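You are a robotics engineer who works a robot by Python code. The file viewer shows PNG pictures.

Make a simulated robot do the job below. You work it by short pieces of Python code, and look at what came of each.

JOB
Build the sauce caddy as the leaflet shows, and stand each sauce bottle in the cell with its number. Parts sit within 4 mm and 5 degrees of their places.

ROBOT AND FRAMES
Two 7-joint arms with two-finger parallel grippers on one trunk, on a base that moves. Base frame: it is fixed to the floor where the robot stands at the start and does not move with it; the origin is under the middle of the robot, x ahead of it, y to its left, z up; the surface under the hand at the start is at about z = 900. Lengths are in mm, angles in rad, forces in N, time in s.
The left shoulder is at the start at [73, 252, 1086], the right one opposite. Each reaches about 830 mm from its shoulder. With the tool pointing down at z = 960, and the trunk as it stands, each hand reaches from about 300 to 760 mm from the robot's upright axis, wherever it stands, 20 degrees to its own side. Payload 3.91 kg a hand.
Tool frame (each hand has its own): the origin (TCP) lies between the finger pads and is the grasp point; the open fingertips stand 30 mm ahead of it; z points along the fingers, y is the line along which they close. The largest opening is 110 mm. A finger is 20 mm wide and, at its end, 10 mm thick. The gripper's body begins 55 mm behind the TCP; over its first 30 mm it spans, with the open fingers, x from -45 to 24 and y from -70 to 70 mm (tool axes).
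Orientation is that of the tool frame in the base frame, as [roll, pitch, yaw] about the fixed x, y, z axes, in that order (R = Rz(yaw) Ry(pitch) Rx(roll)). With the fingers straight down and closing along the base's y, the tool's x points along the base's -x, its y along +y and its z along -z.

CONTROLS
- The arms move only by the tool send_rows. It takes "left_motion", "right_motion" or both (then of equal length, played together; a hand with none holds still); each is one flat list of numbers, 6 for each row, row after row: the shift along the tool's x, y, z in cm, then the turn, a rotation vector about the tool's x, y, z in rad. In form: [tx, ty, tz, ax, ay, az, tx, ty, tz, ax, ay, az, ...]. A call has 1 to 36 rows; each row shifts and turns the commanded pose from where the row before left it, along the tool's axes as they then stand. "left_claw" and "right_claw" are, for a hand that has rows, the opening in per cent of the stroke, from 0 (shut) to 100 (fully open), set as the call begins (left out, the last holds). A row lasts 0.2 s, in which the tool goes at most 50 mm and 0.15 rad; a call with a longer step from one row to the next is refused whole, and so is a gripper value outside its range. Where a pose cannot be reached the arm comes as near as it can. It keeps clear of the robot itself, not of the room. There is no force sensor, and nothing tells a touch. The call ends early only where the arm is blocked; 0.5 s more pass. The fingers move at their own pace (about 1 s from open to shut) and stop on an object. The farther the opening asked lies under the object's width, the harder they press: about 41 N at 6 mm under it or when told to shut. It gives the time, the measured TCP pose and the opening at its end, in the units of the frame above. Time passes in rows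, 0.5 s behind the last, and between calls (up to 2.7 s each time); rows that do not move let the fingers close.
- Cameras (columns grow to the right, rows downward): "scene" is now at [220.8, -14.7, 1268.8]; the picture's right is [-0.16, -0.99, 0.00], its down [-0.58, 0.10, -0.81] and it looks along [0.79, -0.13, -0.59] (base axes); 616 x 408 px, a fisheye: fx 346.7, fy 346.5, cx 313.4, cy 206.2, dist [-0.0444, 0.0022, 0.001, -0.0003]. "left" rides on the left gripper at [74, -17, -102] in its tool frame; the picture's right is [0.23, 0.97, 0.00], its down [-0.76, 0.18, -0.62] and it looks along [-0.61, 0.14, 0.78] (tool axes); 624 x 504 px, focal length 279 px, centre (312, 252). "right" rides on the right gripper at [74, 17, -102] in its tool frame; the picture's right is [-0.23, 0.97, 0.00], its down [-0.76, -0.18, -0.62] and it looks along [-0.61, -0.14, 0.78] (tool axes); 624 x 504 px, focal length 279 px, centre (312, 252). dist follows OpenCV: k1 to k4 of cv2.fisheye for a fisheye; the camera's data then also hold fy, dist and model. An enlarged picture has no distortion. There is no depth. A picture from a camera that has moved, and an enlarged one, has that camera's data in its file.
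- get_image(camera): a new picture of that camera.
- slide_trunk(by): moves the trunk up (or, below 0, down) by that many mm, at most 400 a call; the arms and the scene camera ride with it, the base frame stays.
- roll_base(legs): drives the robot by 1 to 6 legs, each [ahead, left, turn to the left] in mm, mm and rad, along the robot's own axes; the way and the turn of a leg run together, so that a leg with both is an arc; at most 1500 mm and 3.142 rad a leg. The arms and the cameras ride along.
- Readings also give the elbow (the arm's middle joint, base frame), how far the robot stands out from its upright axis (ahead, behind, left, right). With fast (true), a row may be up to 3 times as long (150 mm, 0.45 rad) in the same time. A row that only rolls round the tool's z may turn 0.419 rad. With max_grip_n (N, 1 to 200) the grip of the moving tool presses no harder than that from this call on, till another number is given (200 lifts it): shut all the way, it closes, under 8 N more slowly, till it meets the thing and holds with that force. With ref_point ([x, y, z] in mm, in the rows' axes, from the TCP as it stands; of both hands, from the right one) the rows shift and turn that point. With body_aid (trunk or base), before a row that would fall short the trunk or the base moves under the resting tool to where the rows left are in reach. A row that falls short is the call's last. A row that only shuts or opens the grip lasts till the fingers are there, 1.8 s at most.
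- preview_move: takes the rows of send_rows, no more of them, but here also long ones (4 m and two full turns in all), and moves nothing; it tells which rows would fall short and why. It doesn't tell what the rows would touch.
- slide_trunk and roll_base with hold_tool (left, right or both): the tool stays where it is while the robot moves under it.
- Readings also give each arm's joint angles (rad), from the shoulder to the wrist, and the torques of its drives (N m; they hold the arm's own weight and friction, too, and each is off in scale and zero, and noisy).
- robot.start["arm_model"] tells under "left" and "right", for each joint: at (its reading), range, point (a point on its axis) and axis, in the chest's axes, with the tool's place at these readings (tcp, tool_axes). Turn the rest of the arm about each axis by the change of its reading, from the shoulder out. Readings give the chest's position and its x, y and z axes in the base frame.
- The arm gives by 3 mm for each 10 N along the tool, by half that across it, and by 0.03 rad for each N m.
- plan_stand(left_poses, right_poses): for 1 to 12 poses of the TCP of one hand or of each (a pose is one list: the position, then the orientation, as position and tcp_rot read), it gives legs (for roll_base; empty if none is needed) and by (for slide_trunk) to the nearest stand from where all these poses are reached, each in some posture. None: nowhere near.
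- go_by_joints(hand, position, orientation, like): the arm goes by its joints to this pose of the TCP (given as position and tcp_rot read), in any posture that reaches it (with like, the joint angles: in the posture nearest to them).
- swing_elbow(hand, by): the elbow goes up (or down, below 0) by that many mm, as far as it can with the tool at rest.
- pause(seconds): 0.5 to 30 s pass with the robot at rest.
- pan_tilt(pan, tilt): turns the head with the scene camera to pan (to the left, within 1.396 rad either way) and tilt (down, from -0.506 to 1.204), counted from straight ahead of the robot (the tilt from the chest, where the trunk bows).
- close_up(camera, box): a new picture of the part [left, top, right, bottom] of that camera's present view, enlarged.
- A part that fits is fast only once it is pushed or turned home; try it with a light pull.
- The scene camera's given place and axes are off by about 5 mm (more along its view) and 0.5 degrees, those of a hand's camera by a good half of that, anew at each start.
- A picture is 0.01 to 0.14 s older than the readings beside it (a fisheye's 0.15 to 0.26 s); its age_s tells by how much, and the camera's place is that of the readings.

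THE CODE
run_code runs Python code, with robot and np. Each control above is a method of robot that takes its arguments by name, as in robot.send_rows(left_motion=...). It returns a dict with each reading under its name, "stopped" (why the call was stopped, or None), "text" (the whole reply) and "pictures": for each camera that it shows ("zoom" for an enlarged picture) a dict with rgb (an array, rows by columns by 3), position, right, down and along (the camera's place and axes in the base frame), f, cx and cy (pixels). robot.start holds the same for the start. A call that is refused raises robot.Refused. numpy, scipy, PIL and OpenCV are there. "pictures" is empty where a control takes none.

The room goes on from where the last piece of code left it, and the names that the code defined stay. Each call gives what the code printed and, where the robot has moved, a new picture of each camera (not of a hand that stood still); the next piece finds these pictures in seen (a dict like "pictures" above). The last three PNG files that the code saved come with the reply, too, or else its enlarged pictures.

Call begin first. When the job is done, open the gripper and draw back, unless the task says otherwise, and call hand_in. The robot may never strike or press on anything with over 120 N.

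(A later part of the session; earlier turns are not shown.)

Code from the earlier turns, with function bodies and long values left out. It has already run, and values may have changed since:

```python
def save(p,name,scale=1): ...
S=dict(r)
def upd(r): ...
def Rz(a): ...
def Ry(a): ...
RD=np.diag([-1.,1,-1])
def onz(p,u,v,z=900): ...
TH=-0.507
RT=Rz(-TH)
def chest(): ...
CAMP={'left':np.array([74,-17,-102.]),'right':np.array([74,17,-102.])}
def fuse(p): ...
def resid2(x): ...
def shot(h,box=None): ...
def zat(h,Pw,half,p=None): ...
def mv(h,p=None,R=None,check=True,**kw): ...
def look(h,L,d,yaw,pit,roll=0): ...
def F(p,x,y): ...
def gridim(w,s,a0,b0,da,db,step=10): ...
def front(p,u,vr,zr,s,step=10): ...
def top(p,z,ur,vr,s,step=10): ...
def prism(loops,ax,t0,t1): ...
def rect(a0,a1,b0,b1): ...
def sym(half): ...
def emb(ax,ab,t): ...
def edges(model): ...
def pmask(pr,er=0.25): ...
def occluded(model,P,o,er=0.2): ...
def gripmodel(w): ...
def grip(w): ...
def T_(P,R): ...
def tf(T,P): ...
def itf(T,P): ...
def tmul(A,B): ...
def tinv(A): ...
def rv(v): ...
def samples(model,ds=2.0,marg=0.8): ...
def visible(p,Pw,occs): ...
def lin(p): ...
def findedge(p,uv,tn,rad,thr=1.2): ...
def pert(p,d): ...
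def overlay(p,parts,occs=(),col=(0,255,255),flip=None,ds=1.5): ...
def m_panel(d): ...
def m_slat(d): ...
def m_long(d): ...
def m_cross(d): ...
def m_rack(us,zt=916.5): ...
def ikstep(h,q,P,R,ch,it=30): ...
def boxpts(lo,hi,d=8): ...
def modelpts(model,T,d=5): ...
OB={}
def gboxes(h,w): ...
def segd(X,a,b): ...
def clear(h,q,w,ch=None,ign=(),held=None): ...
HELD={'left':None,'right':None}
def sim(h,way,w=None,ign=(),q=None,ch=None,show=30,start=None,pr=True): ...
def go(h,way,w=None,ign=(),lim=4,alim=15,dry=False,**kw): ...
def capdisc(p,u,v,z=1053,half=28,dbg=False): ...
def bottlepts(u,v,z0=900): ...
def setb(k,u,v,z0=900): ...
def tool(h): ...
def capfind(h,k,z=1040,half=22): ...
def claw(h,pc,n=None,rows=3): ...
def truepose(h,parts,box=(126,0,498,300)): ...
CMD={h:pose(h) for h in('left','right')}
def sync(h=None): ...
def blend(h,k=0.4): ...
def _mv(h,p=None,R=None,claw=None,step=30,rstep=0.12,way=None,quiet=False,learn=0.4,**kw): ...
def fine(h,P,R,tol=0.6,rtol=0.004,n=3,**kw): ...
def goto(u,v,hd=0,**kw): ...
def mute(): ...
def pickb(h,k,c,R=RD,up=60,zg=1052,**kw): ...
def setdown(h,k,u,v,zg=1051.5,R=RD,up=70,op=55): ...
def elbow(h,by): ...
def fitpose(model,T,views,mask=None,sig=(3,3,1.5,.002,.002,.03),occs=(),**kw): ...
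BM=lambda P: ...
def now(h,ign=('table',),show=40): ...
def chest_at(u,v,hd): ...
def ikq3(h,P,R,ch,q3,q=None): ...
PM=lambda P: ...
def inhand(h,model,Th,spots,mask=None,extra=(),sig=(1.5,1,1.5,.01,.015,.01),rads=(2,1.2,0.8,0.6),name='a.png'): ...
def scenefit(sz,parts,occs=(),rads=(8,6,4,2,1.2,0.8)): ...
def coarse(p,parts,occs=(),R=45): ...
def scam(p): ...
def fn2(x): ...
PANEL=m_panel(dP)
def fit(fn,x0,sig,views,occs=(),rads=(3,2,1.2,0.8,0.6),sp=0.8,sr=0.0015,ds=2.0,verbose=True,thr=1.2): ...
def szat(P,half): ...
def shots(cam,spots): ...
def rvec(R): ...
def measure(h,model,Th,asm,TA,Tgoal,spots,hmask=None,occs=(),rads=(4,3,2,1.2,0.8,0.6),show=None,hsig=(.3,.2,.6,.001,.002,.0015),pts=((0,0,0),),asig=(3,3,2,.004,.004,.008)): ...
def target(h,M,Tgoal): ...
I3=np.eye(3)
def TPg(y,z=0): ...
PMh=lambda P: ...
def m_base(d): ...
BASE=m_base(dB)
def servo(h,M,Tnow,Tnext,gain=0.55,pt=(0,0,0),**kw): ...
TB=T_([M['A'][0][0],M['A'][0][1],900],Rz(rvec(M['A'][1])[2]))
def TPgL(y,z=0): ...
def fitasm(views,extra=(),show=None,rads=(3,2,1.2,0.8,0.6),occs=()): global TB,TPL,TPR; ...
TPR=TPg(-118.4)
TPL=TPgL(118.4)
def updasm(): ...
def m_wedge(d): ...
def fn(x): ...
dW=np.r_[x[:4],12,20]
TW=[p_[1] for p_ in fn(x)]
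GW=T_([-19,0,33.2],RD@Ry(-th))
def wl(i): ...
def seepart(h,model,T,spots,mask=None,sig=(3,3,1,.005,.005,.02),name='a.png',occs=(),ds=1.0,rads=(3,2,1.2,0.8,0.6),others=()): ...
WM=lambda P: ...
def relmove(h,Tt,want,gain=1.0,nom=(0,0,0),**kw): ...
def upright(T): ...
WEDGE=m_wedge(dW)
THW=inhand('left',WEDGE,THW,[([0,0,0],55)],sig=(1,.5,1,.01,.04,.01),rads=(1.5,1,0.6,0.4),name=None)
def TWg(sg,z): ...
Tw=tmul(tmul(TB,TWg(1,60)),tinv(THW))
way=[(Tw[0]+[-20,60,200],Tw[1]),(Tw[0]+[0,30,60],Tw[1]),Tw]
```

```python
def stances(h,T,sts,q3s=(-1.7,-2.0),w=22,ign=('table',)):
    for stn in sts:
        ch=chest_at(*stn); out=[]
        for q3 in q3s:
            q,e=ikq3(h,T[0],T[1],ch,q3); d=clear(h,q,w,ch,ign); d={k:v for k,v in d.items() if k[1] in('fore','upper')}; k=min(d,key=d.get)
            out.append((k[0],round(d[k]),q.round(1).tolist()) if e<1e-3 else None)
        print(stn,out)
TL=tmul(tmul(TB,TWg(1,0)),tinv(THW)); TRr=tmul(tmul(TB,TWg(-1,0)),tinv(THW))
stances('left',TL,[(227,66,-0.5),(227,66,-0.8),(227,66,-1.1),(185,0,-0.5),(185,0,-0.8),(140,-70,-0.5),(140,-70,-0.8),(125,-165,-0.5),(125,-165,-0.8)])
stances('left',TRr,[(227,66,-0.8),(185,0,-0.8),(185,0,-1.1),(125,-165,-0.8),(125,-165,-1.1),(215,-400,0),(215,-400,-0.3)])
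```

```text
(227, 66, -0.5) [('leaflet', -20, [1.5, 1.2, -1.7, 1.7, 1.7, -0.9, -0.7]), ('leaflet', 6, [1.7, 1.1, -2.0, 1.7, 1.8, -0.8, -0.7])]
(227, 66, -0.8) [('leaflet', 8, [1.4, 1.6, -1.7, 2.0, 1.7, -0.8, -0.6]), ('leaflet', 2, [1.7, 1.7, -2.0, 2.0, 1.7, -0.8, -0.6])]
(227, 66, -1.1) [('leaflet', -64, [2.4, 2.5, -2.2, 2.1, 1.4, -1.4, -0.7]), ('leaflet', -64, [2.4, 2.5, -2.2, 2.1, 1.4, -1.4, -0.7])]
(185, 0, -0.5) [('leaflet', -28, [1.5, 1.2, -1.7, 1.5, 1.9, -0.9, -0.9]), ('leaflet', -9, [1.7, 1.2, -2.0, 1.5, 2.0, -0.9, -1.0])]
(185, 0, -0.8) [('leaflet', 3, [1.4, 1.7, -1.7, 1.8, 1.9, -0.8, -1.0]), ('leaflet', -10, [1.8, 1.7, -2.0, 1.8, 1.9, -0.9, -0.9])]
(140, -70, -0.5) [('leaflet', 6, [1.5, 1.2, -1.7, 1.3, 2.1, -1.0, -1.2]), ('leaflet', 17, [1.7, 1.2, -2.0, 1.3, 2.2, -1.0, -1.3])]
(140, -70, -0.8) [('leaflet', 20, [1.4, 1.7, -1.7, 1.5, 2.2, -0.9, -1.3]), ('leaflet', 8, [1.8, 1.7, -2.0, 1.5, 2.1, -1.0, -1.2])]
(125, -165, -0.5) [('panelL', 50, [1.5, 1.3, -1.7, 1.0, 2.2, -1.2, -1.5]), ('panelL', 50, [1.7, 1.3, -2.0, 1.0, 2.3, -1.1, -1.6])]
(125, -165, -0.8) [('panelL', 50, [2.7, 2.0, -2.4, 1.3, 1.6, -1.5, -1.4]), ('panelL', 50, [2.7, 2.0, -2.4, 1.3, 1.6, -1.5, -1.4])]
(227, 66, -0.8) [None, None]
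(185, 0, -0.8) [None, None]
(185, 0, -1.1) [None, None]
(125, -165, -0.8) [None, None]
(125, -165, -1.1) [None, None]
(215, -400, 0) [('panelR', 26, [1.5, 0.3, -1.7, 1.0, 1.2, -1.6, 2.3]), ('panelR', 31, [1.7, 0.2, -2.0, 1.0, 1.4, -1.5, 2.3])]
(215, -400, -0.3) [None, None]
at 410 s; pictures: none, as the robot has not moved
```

```python
goto(105,60,-0.105); goto(108,-165,-0.5)
go('left',way[0],quiet=True); go('left',way[1],quiet=True); now('left',show=60); go('left',way[2],step=15); now('left',show=60)
upd(robot.pan_tilt(pan=0.8,tilt=0.6))
def asm(): return [(BASE,T_([0,0,0],I3),lambda P:np.ones(len(P),bool)),(PANEL,TPL,lambda P:P[:,2]>1),(PANEL,TPR,lambda P:P[:,2]>1)]
spW={'left':[([0,135,24],60),([0,135,85],70),([0,125,40],130)]}
def TWg(sg,z,dy=0): return T_([0,sg*(130.1+dy),24.2+z],Rz(-sg*np.pi/2))
M=measure('left',WEDGE,THW,asm(),TB,TWg(1,60,8),spW,show=[(0,0),(0,2)],pts=[(0,0,-21)],hsig=(.1,.1,.1,.002,.002,.002))
```

```text
robot uv [226.7  66.9] head -0.105 chest [ 214.   66. 1259.] out [585.0, 280.0, 490.0, 615.0] trunk [-512.0, 3.0]
robot uv [104.8  58.9] head -0.106 chest [  93.   59. 1260.] out [586.0, 280.0, 490.0, 615.0] trunk [-511.0, 4.0]
robot uv [104.6  58.9] head -0.106 chest [  92.   59. 1260.] out [586.0, 280.0, 490.0, 615.0] trunk [-511.0, 4.0]
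robot uv [ 109.3 -168.4] head -0.501 chest [  98. -161. 1260.] out [586.0, 280.0, 491.0, 615.0] trunk [-511.0, 4.0]
now {'panelL/finger': 39}
near {'panelL/finger': 8}
left at [ 794.5  143.8 1019.2] err [-1.4  1.3  0.5] [-3. -0.  2.] w 22.5 q [1.82, 1.25, -2.04, 0.98, 2.3, -1.25, -1.54] el [ 495.  259. 1263.]
now {'panelL/finger': 9, 'panelL/body': 19, 'b5/body': 58}
fit inliers ['452/604'] med 0.102 cam shifts [0.]
asm d [-0.  -0.2 -0.2] [ 0. -1. -2.] hand d [ 0.  0. -0.] [-0.  0. -0.]
ERR [[-1.38, 1.21, 0.71]] rot [-2.4  0.5  3.6]
at 426 s; pictures: scene, right, left, a.png
```

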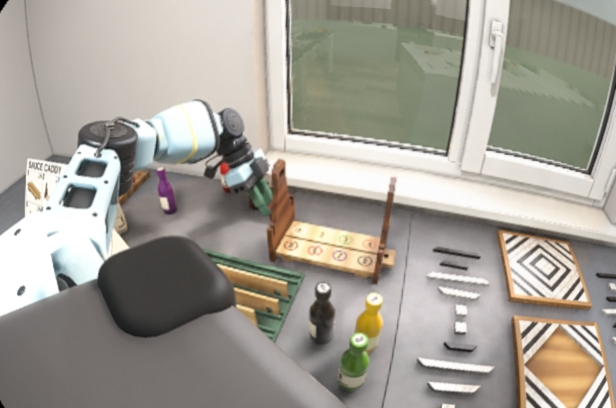

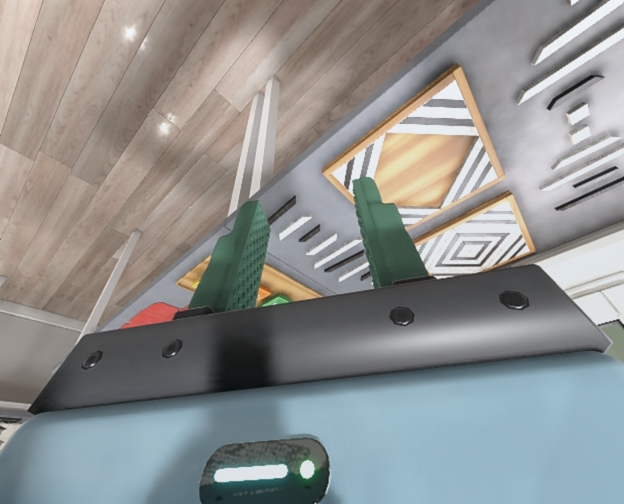

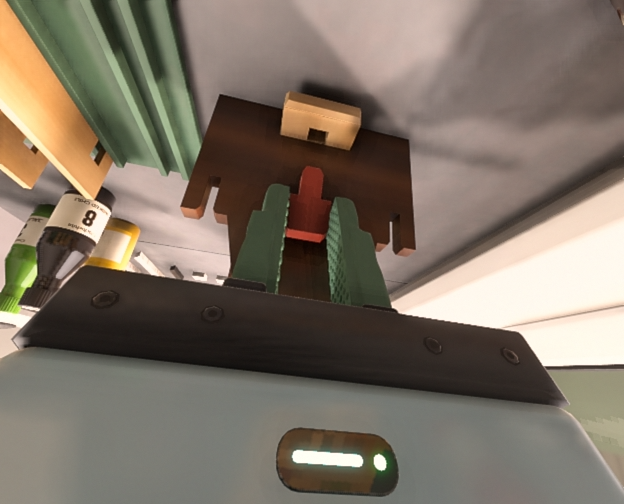

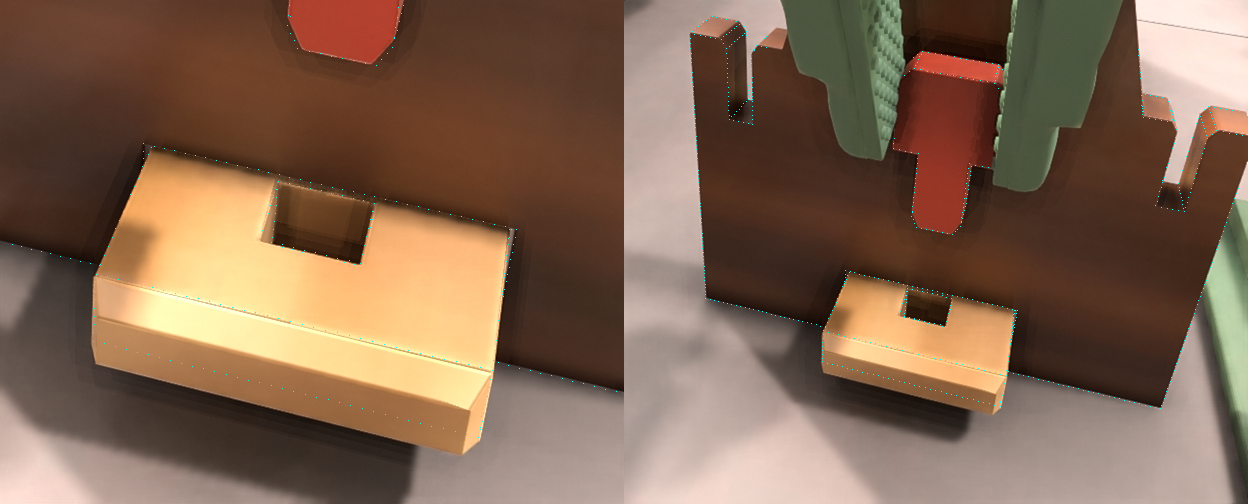

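```python
WS=dict(pts=[(0,0,-21)],hsig=(.1,.1,.1,.002,.002,.002))
servo('left',M,TWg(1,60,8),TWg(1,28,1.5),pt=(0,0,-21),step=6,gain=0.6)
spW={'left':[([0,135,30],70),([0,125,45],150)]}
M=measure('left',WEDGE,THW,asm(),TB,TWg(1,28,1.5),spW,**WS)
servo('left',M,TWg(1,28,1.5),TWg(1,23.5,0),pt=(0,0,-21),step=2,gain=0.6)
M=measure('left',WEDGE,THW,asm(),TB,TWg(1,23.5,0),spW,show=[(0,0)],**WS)
```

```text
left at [796.1 136.7 987.1] err [-0.1  1.   0.7] [-4. -1.  4.] w 22.5 q [1.73, 1.22, -2.02, 0.95, 2.35, -1.19, -1.58] el [ 504.  249. 1249.]
fit inliers ['353/523'] med 0.129 cam shifts [0.]
asm d [ 0.2  0.2 -0.5] [ 1.  0. -3.] hand d [0. 0. 0.] [-0.  1.  0.]
ERR [[-0.16, 0.41, 0.88]] rot [-4.2 -2.1  5.2]
left at [796.4 134.6 980.9] err [-0.   0.7 -0.6] [ 4.  1. -1.] w 22.5 q [1.71, 1.21, -2.02, 0.94, 2.35, -1.19, -1.59] el [ 505.  243. 1248.]
fit inliers ['338/480'] med 0.116 cam shifts [0.]
asm d [ 0.2 -0.1 -1.6] [-1. -1. -1.] hand d [0. 0. 0.] [-0.  0.  0.]
ERR [[-0.02, 0.48, 0.27]] rot [ 7.9  2.4 -4.6]
at 429 s; pictures: scene, left, m.png, a.png
```

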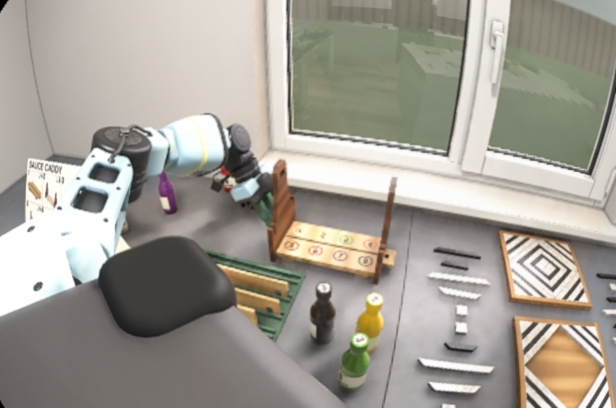

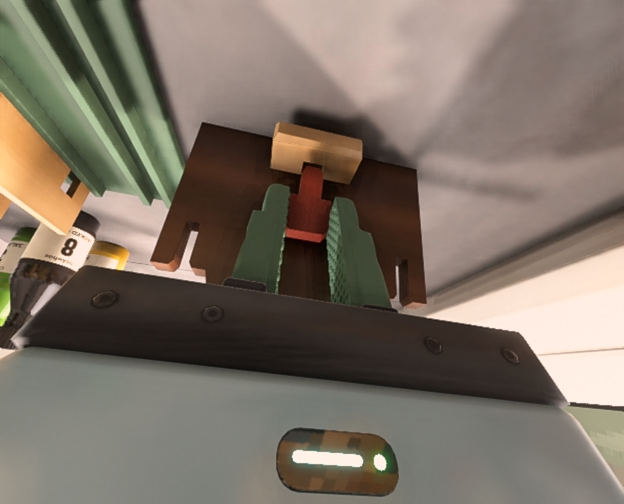

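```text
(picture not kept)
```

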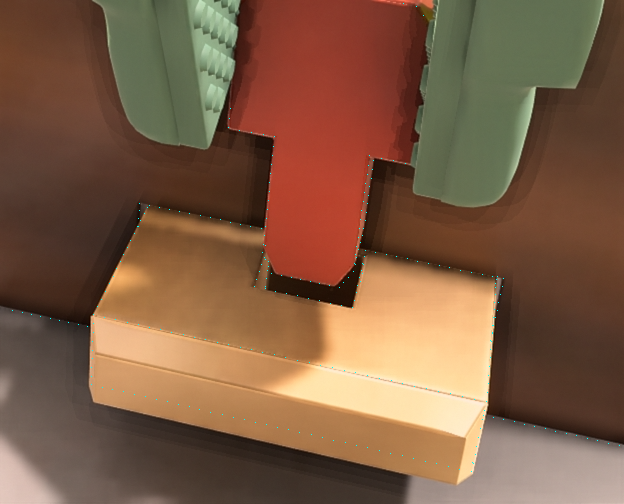

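```python
servo('left',M,TWg(1,23.5,0),TWg(1,18,-0.2),pt=(0,0,-21),step=1.2,gain=0.5)
WS2=dict(pts=[(0,0,-21)],hsig=(.3,.1,.3,.002,.02,.002),hmask=lambda P:P[:,2]>-14)
M=measure('left',WEDGE,THW,asm(),TB,TWg(1,18,0),spW,show=[(0,0)],**WS2)
```

```text
left at [797.1 134.8 977.3] err [0.7 1.1 1.5] [-4. -1. -3.] w 22.5 q [1.69, 1.2, -2.01, 0.92, 2.37, -1.18, -1.61] el [ 506.  242. 1246.]
fit inliers ['292/417'] med 0.078 cam shifts [0.]
asm d [ 0.3 -0.3 -1.8] [-1. -1. -4.] hand d [0.1 0.  0. ] [-0.  7. -0.]
ERR [[0.34, 0.65, 2.42]] rot [ 2.5 -1.2 -1.4]
at 430 s; pictures: scene, left, a.png
```

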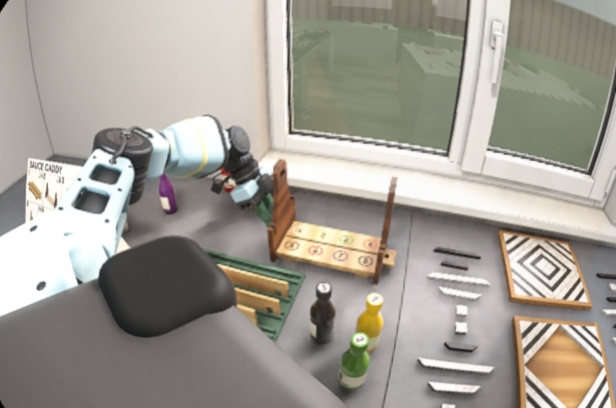

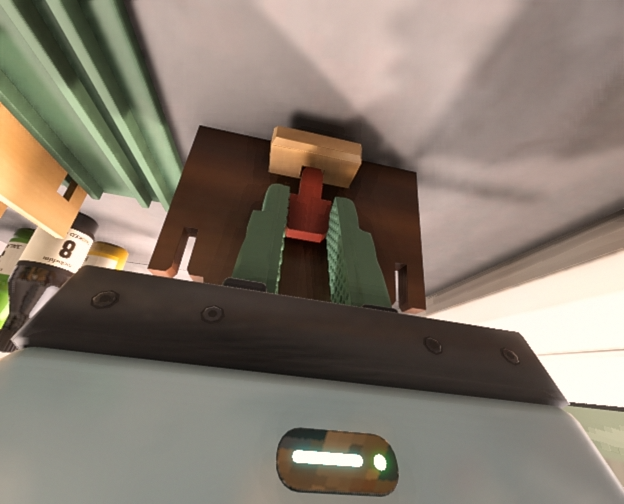

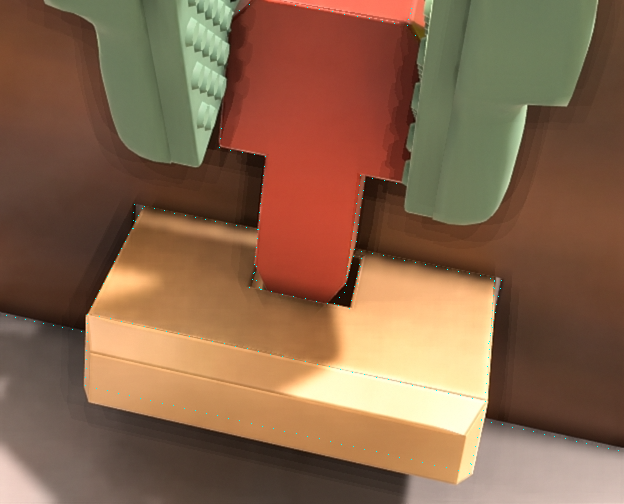

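```python
def nudge(h,d,step=1.5,**kw): return _mv(h,CMD[h][0]+np.array(d,float),CMD[h][1],step=step,learn=0,**kw)
nudge('left',[0,0,3.5]); nudge('left',[-0.3,-1.0,0])
M=measure('left',WEDGE,THW,asm(),TB,TWg(1,21.5,0),spW,**WS2)
nudge('left',[0,0,-5],step=1.2)
M=measure('left',WEDGE,THW,asm(),TB,TWg(1,16.5,0),spW,show=[(0,0)],**WS2)
```

```text
left at [796.  133.6 980. ] err [-0.3 -0.1  0.7] [ 1. -1. -3.] w 22.5 q [1.7, 1.21, -2.01, 0.94, 2.36, -1.18, -1.6] el [ 505.  248. 1245.]
left at [795.8 133.1 979.9] err [-0.2  0.4  0.6] [-0. -1. -3.] w 22.5 q [1.7, 1.21, -2.01, 0.94, 2.35, -1.18, -1.59] el [ 505.  248. 1245.]
fit inliers ['308/428'] med 0.094 cam shifts [0.]
asm d [ 0.1 -0.5 -0.4] [-1. -1. -3.] hand d [0.1 0.  0. ] [-0.  8.  0.]
ERR [[-0.53, -0.61, 0.11]] rot [ 8.  -0.5 -2.5]
left at [796.  133.3 973.2] err [-0.1  0.7 -1.1] [-0. -1. -3.] w 22.5 q [1.68, 1.2, -2.01, 0.93, 2.37, -1.17, -1.61] el [ 510.  242. 1243.]
fit inliers ['302/413'] med 0.077 cam shifts [0.]
asm d [-0.2 -0.7 -1.5] [-1. -1. -3.] hand d [0.1 0.  0. ] [-0.  6.  0.]
ERR [[-0.14, -0.27, -0.48]] rot [ 5.4 -0.2 -1.8]
at 434 s; pictures: scene, left, m.png, a.png
```

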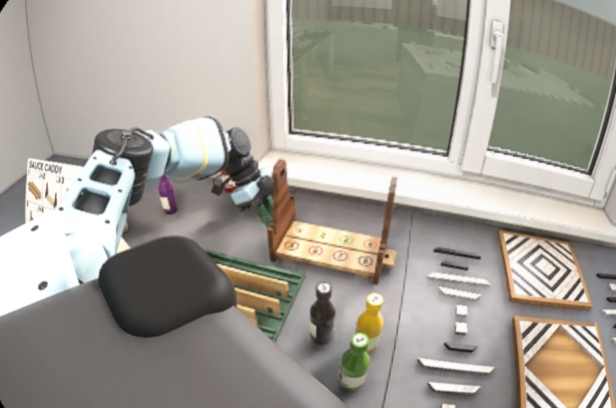

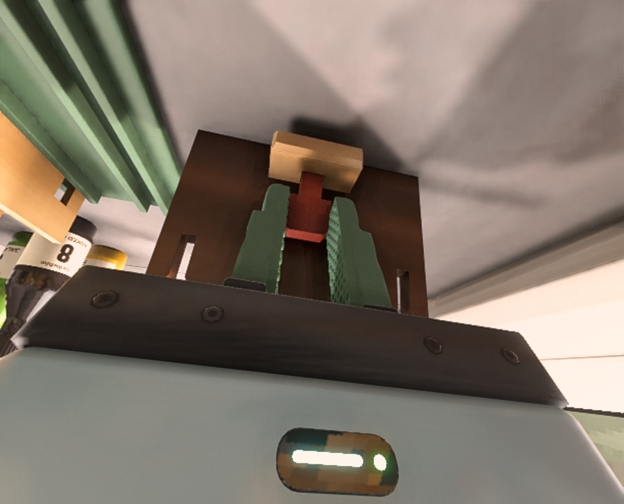

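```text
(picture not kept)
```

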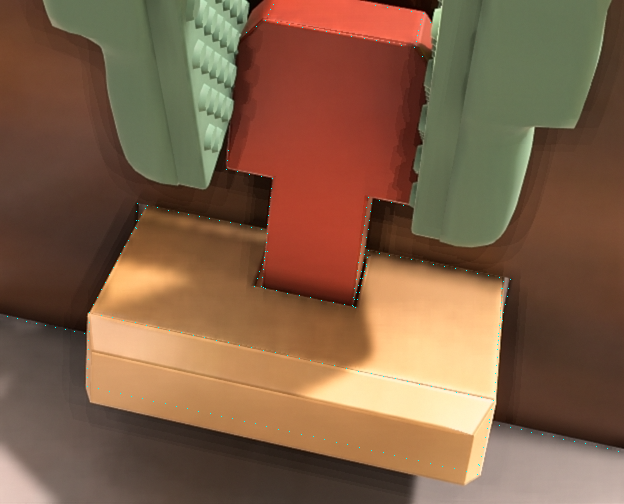

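```python
WS3=dict(pts=[(0,0,0)],hsig=(.4,.1,.4,.002,.02,.002),hmask=lambda P:P[:,2]>-0.1)
nudge('left',[0,0,-11],step=2)
M=measure('left',WEDGE,THW,asm(),TB,TWg(1,5,0),spW,**WS3)
z=M['rel'][0][2]-24.2; print(z,S['left_joint torques'])
nudge('left',[0,0,-z-1.5],step=1.2)
M=measure('left',WEDGE,THW,asm(),TB,TWg(1,0,0),spW,show=[(0,0)],**WS3); print(S['left_joint torques'])
```

```text
left at [796.1 133.6 963.4] err [0.1 0.9 0.2] [ 1. -0. -2.] w 22.5 q [1.64, 1.19, -2.0, 0.91, 2.38, -1.16, -1.62] el [ 508.  240. 1240.]
fit inliers ['200/311'] med 0.08 cam shifts [0.]
asm d [ 0.1 -0.4 -0.7] [ 0. -0. -3.] hand d [0.2 0.  0. ] [-0.  1.  0.]
ERR [[-0.38, -0.38, 0.28]] rot [ 0.9 -0.1 -1.5]
5.280230205443264 [12.16, 0.56, 5.8, -1.89, 0.32, -0.06, 0.17]
left at [796.5 133.2 957. ] err [0.4 0.6 0.5] [-0. -2. -2.] w 22.5 q [1.62, 1.18, -1.99, 0.9, 2.39, -1.15, -1.64] el [ 510.  240. 1236.]
fit inliers ['170/245'] med 0.063 cam shifts [0.]
asm d [ 1.  -0.3 -1.5] [-0. -1.  4.] hand d [ 0.2 -0.   0.1] [ 0.  1. -0.]
ERR [[0.04, -0.96, -0.36]] rot [ 0.5 -0.5 -8.7]
[12.26, 2.0, 4.97, -1.69, 0.12, -0.22, 0.05]
at 437 s; pictures: scene, left, m.png, a.png
```

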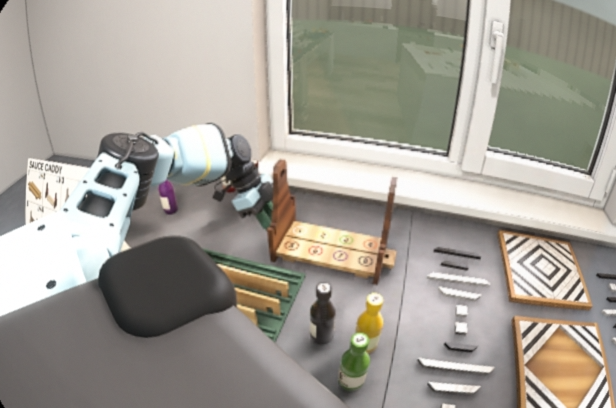

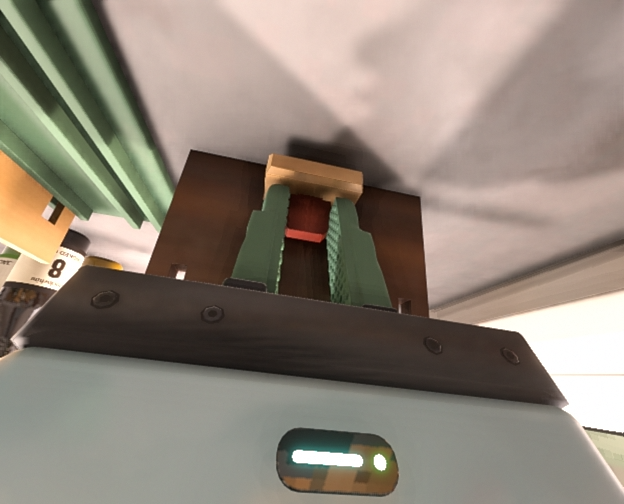

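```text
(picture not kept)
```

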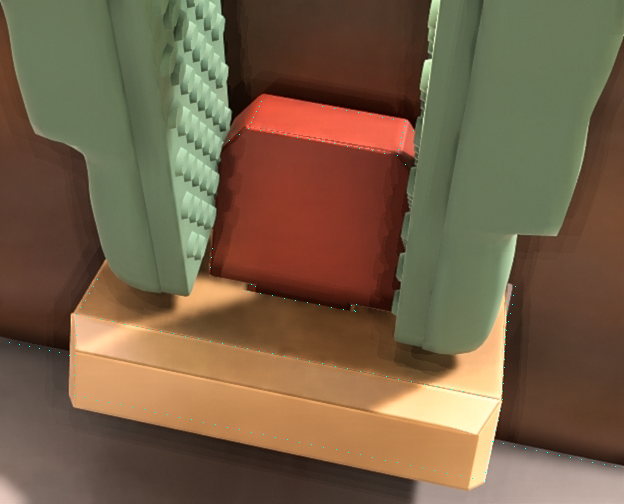

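```python
nudge('left',[0,0,-2.5],step=1.2)
M=measure('left',WEDGE,THW,asm(),TB,TWg(1,0,0),spW,**WS3); print(S['left_joint torques'])
nudge('left',[0,0,7],step=1.5)
M=measure('left',WEDGE,THW,asm(),TB,TWg(1,0,0),spW,show=[(0,0)],asig=(3,3,3,.02,.004,.008),**WS3); print(S['left_joint torques'])
```

```text
left at [796.2 133.2 957.2] err [0.2 0.5 3.2] [-4. -0. -3.] w 22.5 q [1.62, 1.18, -1.99, 0.89, 2.4, -1.15, -1.64] el [ 509.  238. 1237.]
fit inliers ['184/251'] med 0.073 cam shifts [0.]
asm d [ 0.7 -0.4 -1.2] [-0. -1.  4.] hand d [ 0.2 -0.   0.1] [ 0. -6. -0.]
ERR [[0.05, -1.21, -0.26]] rot [-10.8   0.1  -8.5]
[10.24, 1.96, 3.97, -1.37, -0.19, -0.01, 0.07]
left at [795.7 133.  961.7] err [-0.4  0.3  0.7] [-1. -1. -4.] w 22.5 q [1.69, 1.19, -2.06, 0.92, 2.41, -1.14, -1.63] el [ 509.  242. 1239.]
fit inliers ['203/295'] med 0.078 cam shifts [0.]
asm d [ 0.4 -0.8 -0.6] [-0. -0.  4.] hand d [ 0.1  0.  -0. ] [-0. -3. -0.]
ERR [[-0.2, -0.84, 3.7]] rot [ -5.1  -1.2 -10.1]
[12.27, -0.03, 5.84, -2.14, 0.3, -0.03, 0.1]
at 440 s; pictures: scene, left, m.png, a.png
```

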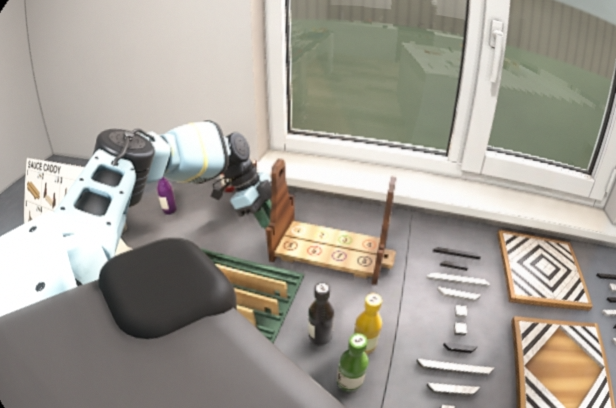

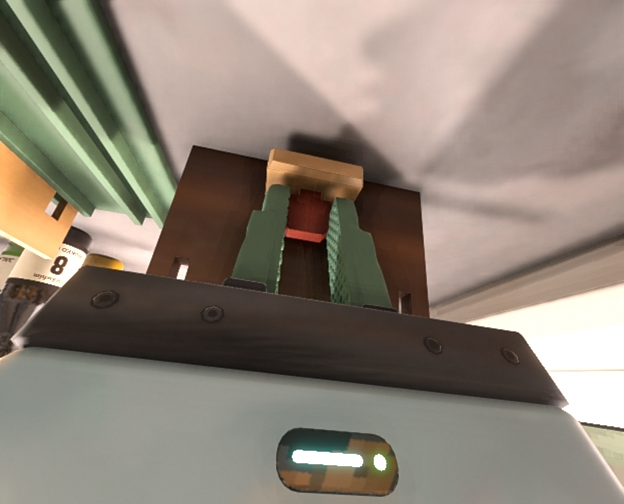

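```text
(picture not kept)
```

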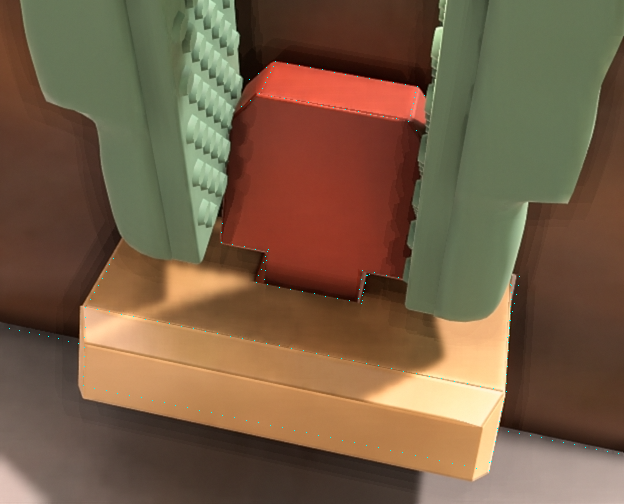

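```python
nudge('left',[0,0.3,-5],step=1.5)
claw('left',27); claw('left',42)
P,R=CMD['left']; _mv('left',P-40*R[:,2],R,step=8)
Tw_=tmul(TB,TWg(1,0)); 
g=shots('left',[(tf(TB,[0,130,30]),60),(tf(TB,[0,120,50]),150)])
WL=(WEDGE,TWg(1,0),WM); vw,ps=fitasm([g,shots('scene',[(tf(TB,[0,-100,100]),50),(tf(TB,[0,100,100]),50)])],extra=[WL],show=[(0,0)])
go('left',(CMD['left'][0]+[-20,30,210],R),quiet=True)
```

```text
left at [797.9 133.5 957.5] err [1.9 0.5 1.5] [-3. -0. -4.] w 22.5 q [1.67, 1.18, -2.05, 0.9, 2.43, -1.14, -1.65] el [ 512.  237. 1240.]
left width 29.7
left width 45.6
left at [797.4 151.2 990.9] err [ 1.2 -0.1 -0.6] [-3. -1. -4.] w 45.6 q [1.74, 1.23, -2.03, 0.91, 2.36, -1.23, -1.62] el [ 505.  249. 1251.]
fit inliers ['293/423', '1076/1448'] med 0.096 cam shifts [0.8 0.7]
base [796.3 -15.3 899.8] [ 0.1 -0.4 -5.2]
R mortise [   0.18 -118.59   18.22] notches [ -57.53 -118.53   94.28] [  58.07 -118.64   94.15] slot [   0.38 -118.58  195.82]
L mortise [ -0.4  118.68  18.18] notches [ 57.37 118.73  94.2 ] [-58.23 118.45  94.16] slot [ -0.46 118.48 195.78]
at 447 s; pictures: scene, left, a.png
```

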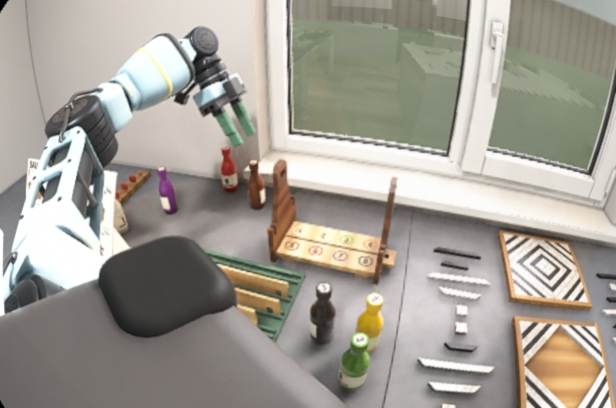

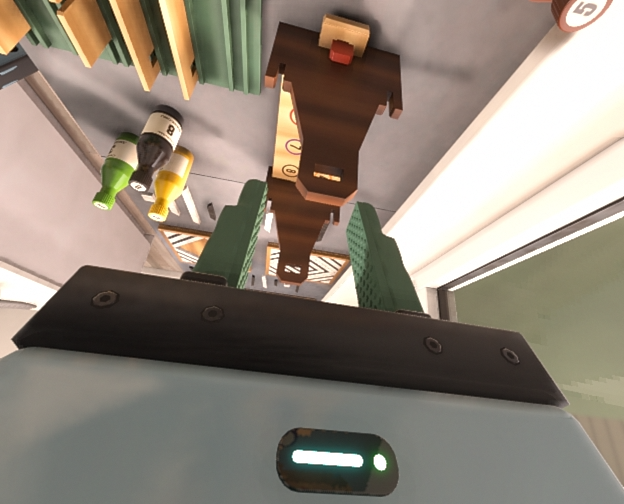

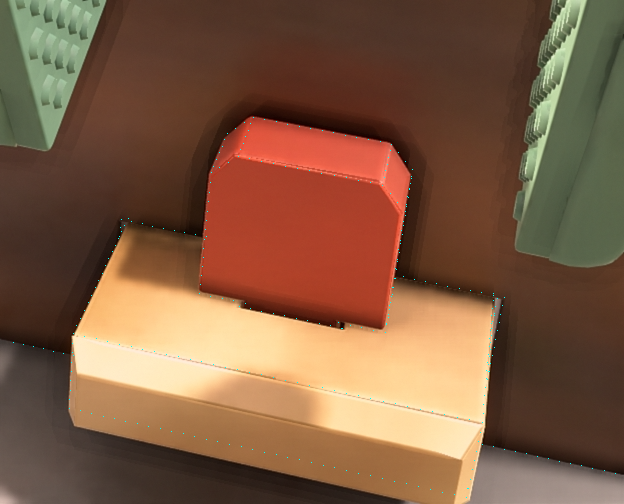

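```python
updasm(); OB['wL']=modelpts([prism([rect(-12,12,0,22)],(1,2,0),-4.5,4.5)],tmul(TB,TWg(1,0)))
def stance():
    x,y,h=S['robot x, y, heading']; P=RT@np.array([x,y,0]); return np.array([P[0],P[1],h-TH])
def walk(*sts,lim=25):
    s0=stance(); worst={}
    for s1 in sts:
        s1=np.array(s1,float); mid=np.r_[s1[:2],s0[2]]
        for a,b in((s0,mid),(mid,s1)):
            n=max(1,int(np.linalg.norm((b-a)*[1,1,500])/25))
            for k in range(1,n+1):
                ch=chest_at(*(a+(b-a)*k/n))
                for h in('left','right'):
                    for kk,d in clear(h,np.array(S[h+'_joint angles']),S[h+'_width'],ch,(),HELD[h]).items(): worst[(h,)+kk]=min(worst.get((h,)+kk,1e9),d)
        s0=s1
    bad={k:round(float(d)) for k,d in worst.items() if d<lim}
    if bad: raise RuntimeError('walk clearance %s'%bad)
    for s1 in sts:
        s0=stance(); d=Rz(-s0[2])[:2,:2]@(np.array(s1[:2])-s0[:2]); legs=[]
        if np.linalg.norm(d)>5: legs.append([float(d[0]),float(d[1]),0])
        if abs(s1[2]-s0[2])>0.02: legs.append([0,0,float(s1[2]-s0[2])])
        if legs:
            r=upd(robot.roll_base(legs=legs))
            if r.get('stopped'): sync(); raise RuntimeError('walk stopped at %s'%stance())
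    upd(robot.pause(seconds=0.6)); sync(); print('stance',stance().round(2))
def home(h,z=1290,R=None,ahead=420,side=270,**kw):
    s=stance(); sg=1 if h=='left' else -1; P=np.r_[s[:2],0]+Rz(s[2])@np.array([ahead,sg*side,z])
    return go(h,(P,Rz(s[2])@RD@Ry(-0.25) if R is None else R),quiet=True,**kw)
home('left')
walk((110,120,-0.34),(223,500,-0.34))
upd(robot.pan_tilt(pan=0.6,tilt=0.6))
G=tmul(wl(2),GW)
sim('left',[([800,690,1250],RD@Ry(-0.3)),([880,697,1090],G[1]),(G[0]+[0,0,45],G[1]),G],w=44,ign=('w2',))
go('left',[([800,690,1250],RD@Ry(-0.3)),([880,697,1090],G[1])],claw=40); now('left',show=60); mute()
```

```text
stance [229.02 496.11  -0.35]
sim left err 0.0 q [1.88, 0.9, -2.25, 1.58, 1.14, -0.88, 1.4] el [ 612.  887. 1277.] {'b4/cam': 1, 'holder/finger': 1, 'w1/finger': 19, 'table/finger': 20, 'leaflet/fore': 21, 'leaflet/upper': 44, 'b4/fore': 49}
left at [ 880.   695.4 1090.6] err [ 0.  -1.6  0.6] [ 3.  5. -4.] w 43.8 q [2.15, 0.96, -2.17, 1.65, 1.35, -1.12, 1.2] el [ 592.  907. 1326.]
now {}
at 463 s; pictures: scene, right, left, m.png
```

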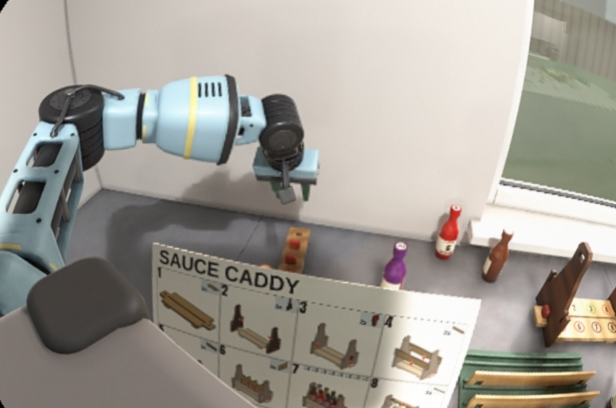

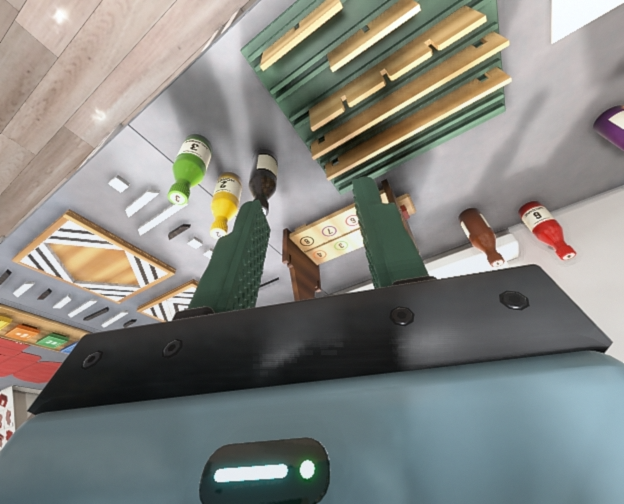

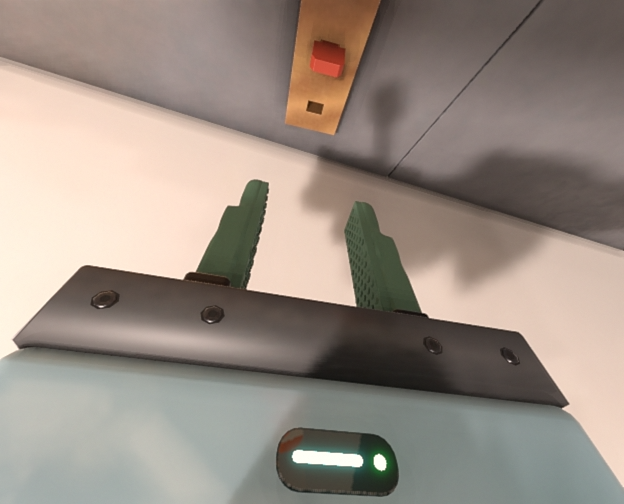

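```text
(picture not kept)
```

```python
stances('left',G,[(229,496,-0.35),(229,496,-0.6),(229,530,-0.35),(229,530,-0.6),(200,560,-0.6),(229,530,-0.8)],q3s=(-1.9,-2.1),ign=('table','b4'))
Tt=tool('left'); z=szat(tf(Tt,[60,-17,-110]),45)
cm=[prism([rect(-17-27,-17+27,-145,-78)],(1,2,0),55,108)]
save(overlay(z,[(cm,Tt)]),'a.png')
```

```text
(229, 496, -0.35) [('leaflet', 0, [1.7, 1.0, -1.9, 1.6, 1.0, -1.0, 1.3]), ('leaflet', 11, [1.8, 0.9, -2.1, 1.6, 1.1, -0.9, 1.4])]
(229, 496, -0.6) [('leaflet', 20, [1.6, 1.4, -1.9, 1.8, 0.9, -1.1, 1.4]), ('leaflet', 24, [1.8, 1.4, -2.1, 1.8, 1.0, -1.0, 1.4])]
(229, 530, -0.35) [('leaflet', 11, [1.7, 0.9, -1.9, 1.6, 1.0, -1.1, 1.4]), ('leaflet', 21, [1.8, 0.9, -2.1, 1.6, 1.1, -1.0, 1.4])]
(229, 530, -0.6) [('leaflet', 26, [1.7, 1.3, -1.9, 1.8, 0.9, -1.1, 1.5]), ('leaflet', 31, [1.8, 1.3, -2.1, 1.8, 1.0, -1.1, 1.5])]
(200, 560, -0.6) [('leaflet', 27, [1.7, 1.2, -1.9, 1.7, 1.0, -1.1, 1.4]), ('leaflet', 33, [1.8, 1.2, -2.1, 1.7, 1.0, -1.0, 1.5])]
(229, 530, -0.8) [('leaflet', 19, [1.6, 1.6, -1.9, 2.0, 0.9, -1.1, 1.5]), ('leaflet', 17, [1.8, 1.6, -2.1, 2.0, 0.9, -1.1, 1.5])]
at 463 s; pictures: a.png
```

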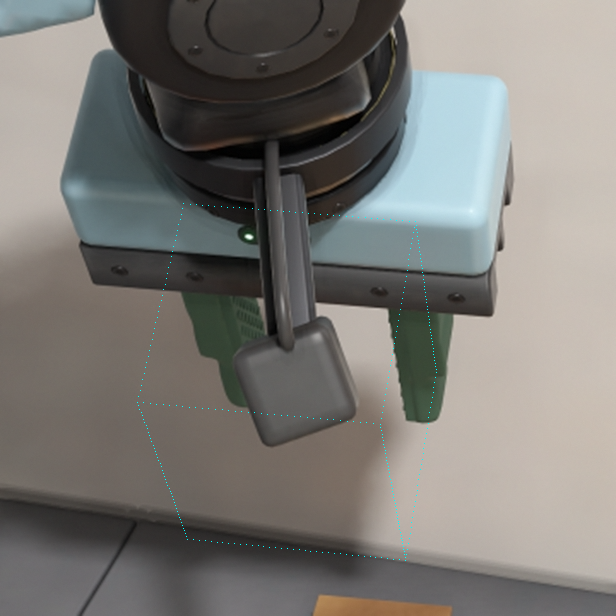

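```python
def gboxes(h,w):
    cy=CAMP[h][1]
    return {'finger':[([-10.5,w/2,0],[10.5,w/2+10.5,30.3]),([-10.5,-w/2-10.5,0],[10.5,-w/2,30.3]),([-13,w/2,-55],[13,w/2+19,0]),([-13,-w/2-19,-55],[13,-w/2,0])],
            'body':[([-25,-72,-110],[25,72,-54]),([-46,-45,-108],[-24,45,-60]),([-38,-38,-165],[38,38,-108])],'cam':[([25,min(cy,0)-12,-148],[85,max(cy,0)+12,-108]),([60,cy-19,-130],[100,cy+19,-88])]}
go('left',([800,690,1250],RD@Ry(-0.3)),quiet=True)
walk((229,525,-0.6))
def pickwedge(h,i,GW,others,pre,op=40):
    G=tmul(wl(i),GW)
    go(h,pre+[(G[0]+[0,0,45],G[1])],claw=op); now(h,show=45)
    ot=[(WEDGE,TW[j],WM) for j in others]; cen=np.mean([itf(TW[i],TW[j][0]) for j in others+[i]],0)
    Ts,Tt=seepart(h,WEDGE,TW[i],[(cen+[0,0,10],70)],WM,others=ot,name=None)
    sim(h,[G],ign=('w%d'%i,'holder'))
    G=tmul(upright(Ts),GW); relmove(h,Tt,(G[0]+[0,0,8],G[1]),0.6,(0,0,-37)); now(h,('table','w%d'%i,'holder'))
    Ts,Tt=seepart(h,WEDGE,Ts,[(cen*0.6+[0,0,10],80)],WM,others=ot,name=None)
    G=tmul(upright(Ts),GW); relmove(h,Tt,(G[0]+[0,0,0.5],G[1]),0.6,(0,0,-7.5),step=3)
    Ts,Tt=seepart(h,WEDGE,Ts,[(cen*0.6+[0,0,10],80)],WM,others=ot,name=None)
    e=tmul(tinv(Ts),Tt)[0]-GW[0]; print('grasp err',e)
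    if abs(e[0])>1.2 or abs(e[2])>1.8:
        G=tmul(upright(Ts),GW); relmove(h,Tt,(G[0]+[0,0,0.5],G[1]),0.6,(0,0,0),step=3)
        Ts,Tt=seepart(h,WEDGE,Ts,[(cen*0.6+[0,0,10],80)],WM,others=ot,name=None); print('grasp err',tmul(tinv(Ts),Tt)[0]-GW[0])
    claw(h,0,41); Th=tmul(tinv(Tt),Ts); del OB['w%d'%i]
    _mv(h,CMD[h][0]+[0,0,35],step=5)
    Th=inhand(h,WEDGE,Th,[([0,0,0],55)],sig=(.5,.5,.5,.01,.03,.01),rads=(1.5,1,0.6,0.4)); print(tinv(Th)[0],np.degrees(np.arccos(-Th[1][2,2])))
    return Th
THW=pickwedge('left',2,GW,[1],[([800,690,1250],RD@Ry(-0.3)),([880,697,1090],G[1])])
```

```text
stance [227.6  526.67  -0.59]
left at [ 874.9  697.8 1000.1] err [0.6 1.9 1.7] [-0.  1. -3.] w 43.8 q [1.96, 1.33, -2.15, 1.86, 1.04, -1.13, 1.42] el [ 634.  934. 1270.]
now {'b4/cam': 24, 'w2/finger': 29, 'w1/finger': 39, 'leaflet/fore': 44}
fit inliers ['199/209'] med 0.05 cam shifts [0.]
d [0.9  0.57 1.46] [ 1.6 -1.5  1.4] sd [0.26 0.08 0.25]
sim left err 0.0 q [1.86, 1.28, -2.19, 1.81, 0.98, -1.02, 1.51] el [ 644.  921. 1261.] {'b4/cam': 14, 'w1/finger': 19, 'table/finger': 21, 'leaflet/upper': 34, 'leaflet/fore': 37, 'b4/fore': 50}
corr [ 0.27 -1.33 -0.27]
left at [874.  695.9 961.9] err [-0.7 -0.  -0. ] [-1. -3.  1.] w 43.8 q [1.87, 1.29, -2.16, 1.83, 0.98, -1.04, 1.5] el [ 641.  926. 1261.]
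now {'b4/cam': 14, 'w1/finger': 22, 'leaflet/upper': 36, 'leaflet/fore': 37}
fit inliers ['133/214'] med 0.197 cam shifts [0.]
d [ 0.29 -0.65 -0.82] [-0.   0.5 -5.9] sd [0.41 0.12 0.26]
corr [1.44 0.07 0.16]
left at [873.4 694.6 954.7] err [-2.2 -1.3  0.2] [-2. -4.  6.] w 43.8 q [1.85, 1.28, -2.17, 1.82, 0.97, -1.03, 1.52] el [ 645.  923. 1258.]
fit inliers ['136/220'] med 0.157 cam shifts [0.]
d [ 0.42  0.12 -0.13] [-0.8  6.5  7.1] sd [0.41 0.12 0.24]
grasp err [-2.5  -1.07  0.86]
corr [ 2.51  1.32 -0.27]
left at [876.7 696.7 954.4] err [-0.3 -0.   0.1] [-3. -5.  6.] w 43.8 q [1.84, 1.28, -2.16, 1.81, 0.97, -1.03, 1.51] el [ 645.  923. 1258.]
fit inliers ['148/218'] med 0.13 cam shifts [0.]
d [ 1.79  0.87 -0.85] [-0.7  8.3  1.9] sd [0.42 0.11 0.24]
grasp err [-1.07  0.01  1.27]
left width 22.7
left at [877.3 696.  989.7] err [ 0.3 -0.7  0.3] [-2. -5.  6.] w 22.7 q [1.9, 1.32, -2.12, 1.85, 1.02, -1.11, 1.44] el [ 638.  932. 1265.]
fit inliers ['52/60'] med 0.033 cam shifts [0.]
inhand d [ 0.17  0.34 -0.04] [ 0.3 20.3  0.3] sd [0.27 0.12 0.41] [ 7.7 13.5  8.8]
[-20.61  -0.34  34.1 ] 28.507456253047017
at 477 s; pictures: scene, right, left, m.png, a.png
```

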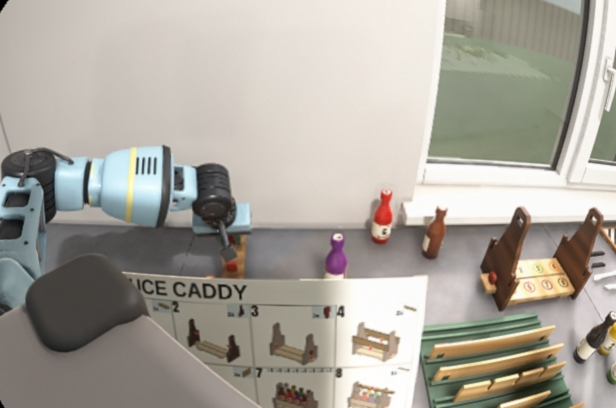

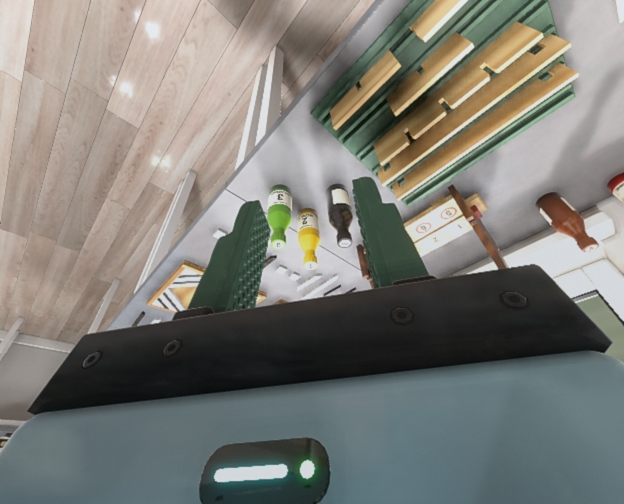

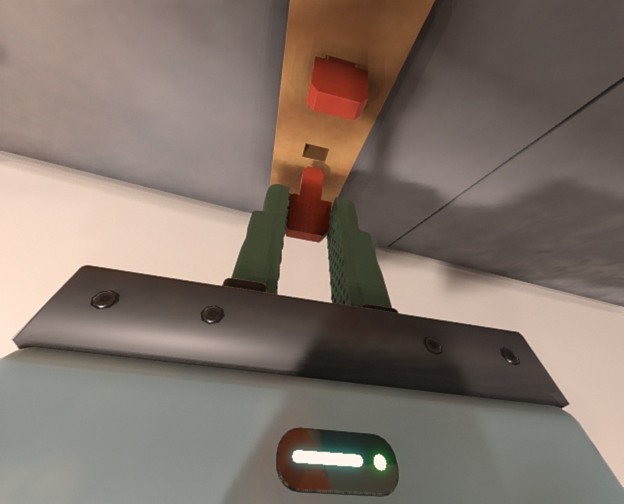

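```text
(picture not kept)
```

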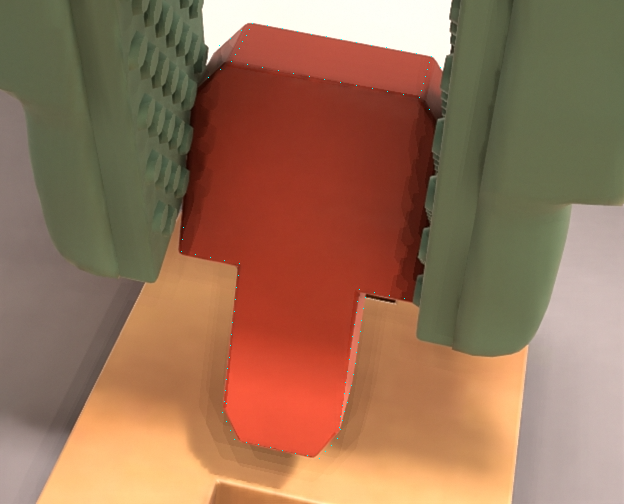

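```python
p=shot('right')
for uv in[(270,52),(279,50),(191,172),(106,305)]: print(onz(p,*uv,0).round())
TRr=tmul(tmul(TB,TWg(-1,0)),tinv(THW))
stances('left',TRr,[(200,-450,0),(200,-500,0),(215,-500,-0.2),(215,-500,-0.4),(200,-450,-0.2)])
```

```text
[ 427. -173.    0.]
[ 449. -143.    0.]
[ 450. -908.   -0.]
[  524. -2718.     0.]
(200, -450, 0) [('panelR', 39, [1.5, 0.3, -1.7, 0.8, 1.1, -1.6, 2.2]), ('panelR', 42, [1.6, 0.3, -2.0, 0.8, 1.4, -1.5, 2.2])]
(200, -500, 0) [('panelR', 43, [1.5, 0.4, -1.7, 0.9, 1.1, -1.6, 2.1]), ('panelR', 45, [1.6, 0.4, -2.0, 0.9, 1.4, -1.4, 2.1])]
(215, -500, -0.2) [('panelR', 29, [1.5, 0.8, -1.7, 1.3, 1.1, -1.6, 2.3]), ('panelR', 34, [1.7, 0.8, -2.0, 1.3, 1.3, -1.5, 2.4])]
(215, -500, -0.4) [('panelR', 23, [1.5, 1.2, -1.7, 1.6, 1.2, -1.6, 2.4]), ('panelR', 27, [1.7, 1.1, -2.0, 1.6, 1.3, -1.5, 2.5])]
(200, -450, -0.2) [('panelR', 26, [1.5, 0.7, -1.7, 1.2, 1.2, -1.6, 2.3]), ('panelR', 31, [1.7, 0.6, -2.0, 1.2, 1.4, -1.5, 2.4])]
at 477 s; pictures: none, as the robot has not moved
```

```python
go('left',[([870,690,1130],CMD['left'][1]),([760,660,1290],RD@Ry(-0.3))],quiet=True); home('left')
walk((110,200,-0.2),(100,-510,-0.2),(212,-510,-0.2))
upd(robot.pan_tilt(pan=0.7,tilt=0.6))
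Tw=tmul(tmul(TB,TWg(-1,60,8)),tinv(THW))
go('left',[(Tw[0]+[-40,-60,220],Rz(0.8)@RD@Ry(-0.4)),(Tw[0]+[-10,-50,150],Tw[1]),(Tw[0]+[0,-30,60],Tw[1])]); now('left',show=60)
go('left',Tw,step=15); now('left',show=60)
spW={'left':[([0,-135,24],60),([0,-135,85],70),([0,-125,40],130)],'scene':[([0,-130,50],35),([0,-100,100],55)]}
M=measure('left',WEDGE,THW,asm(),TB,TWg(-1,60,8),spW,show=[(0,2),(1,0)],**WS)
```

```text
near {'leaflet/fore': 45}
stance [ 212.44 -513.67   -0.19]
left at [ 796.2 -203.1 1079.3] err [0.4 0.9 1.2] [0. 0. 1.] w 22.7 q [1.96, 0.74, -2.05, 1.37, 1.46, -1.67, 2.33] el [ 558. -116. 1314.]
now {'panelR/finger': 42}
near {'panelR/finger': 11}
left at [ 796.1 -175.1 1016.6] err [ 0.4 -1.1 -1.5] [1. 1. 1.] w 22.7 q [1.85, 0.78, -2.06, 1.35, 1.39, -1.56, 2.33] el [ 551. -101. 1283.]
now {'panelR/finger': 12, 'panelR/body': 24}
fit inliers ['444/589', '711/1260'] med 0.101 cam shifts [0.  1.3]
asm d [-0.2 -0.6 -0.9] [ 1.  2. -1.] hand d [ 0.  0. -0.] [ 0.  0. -0.]
ERR [[0.45, -0.35, -0.42]] rot [ 0.6 -1.3  2.1]
at 503 s; pictures: scene, right, left, a.png
```

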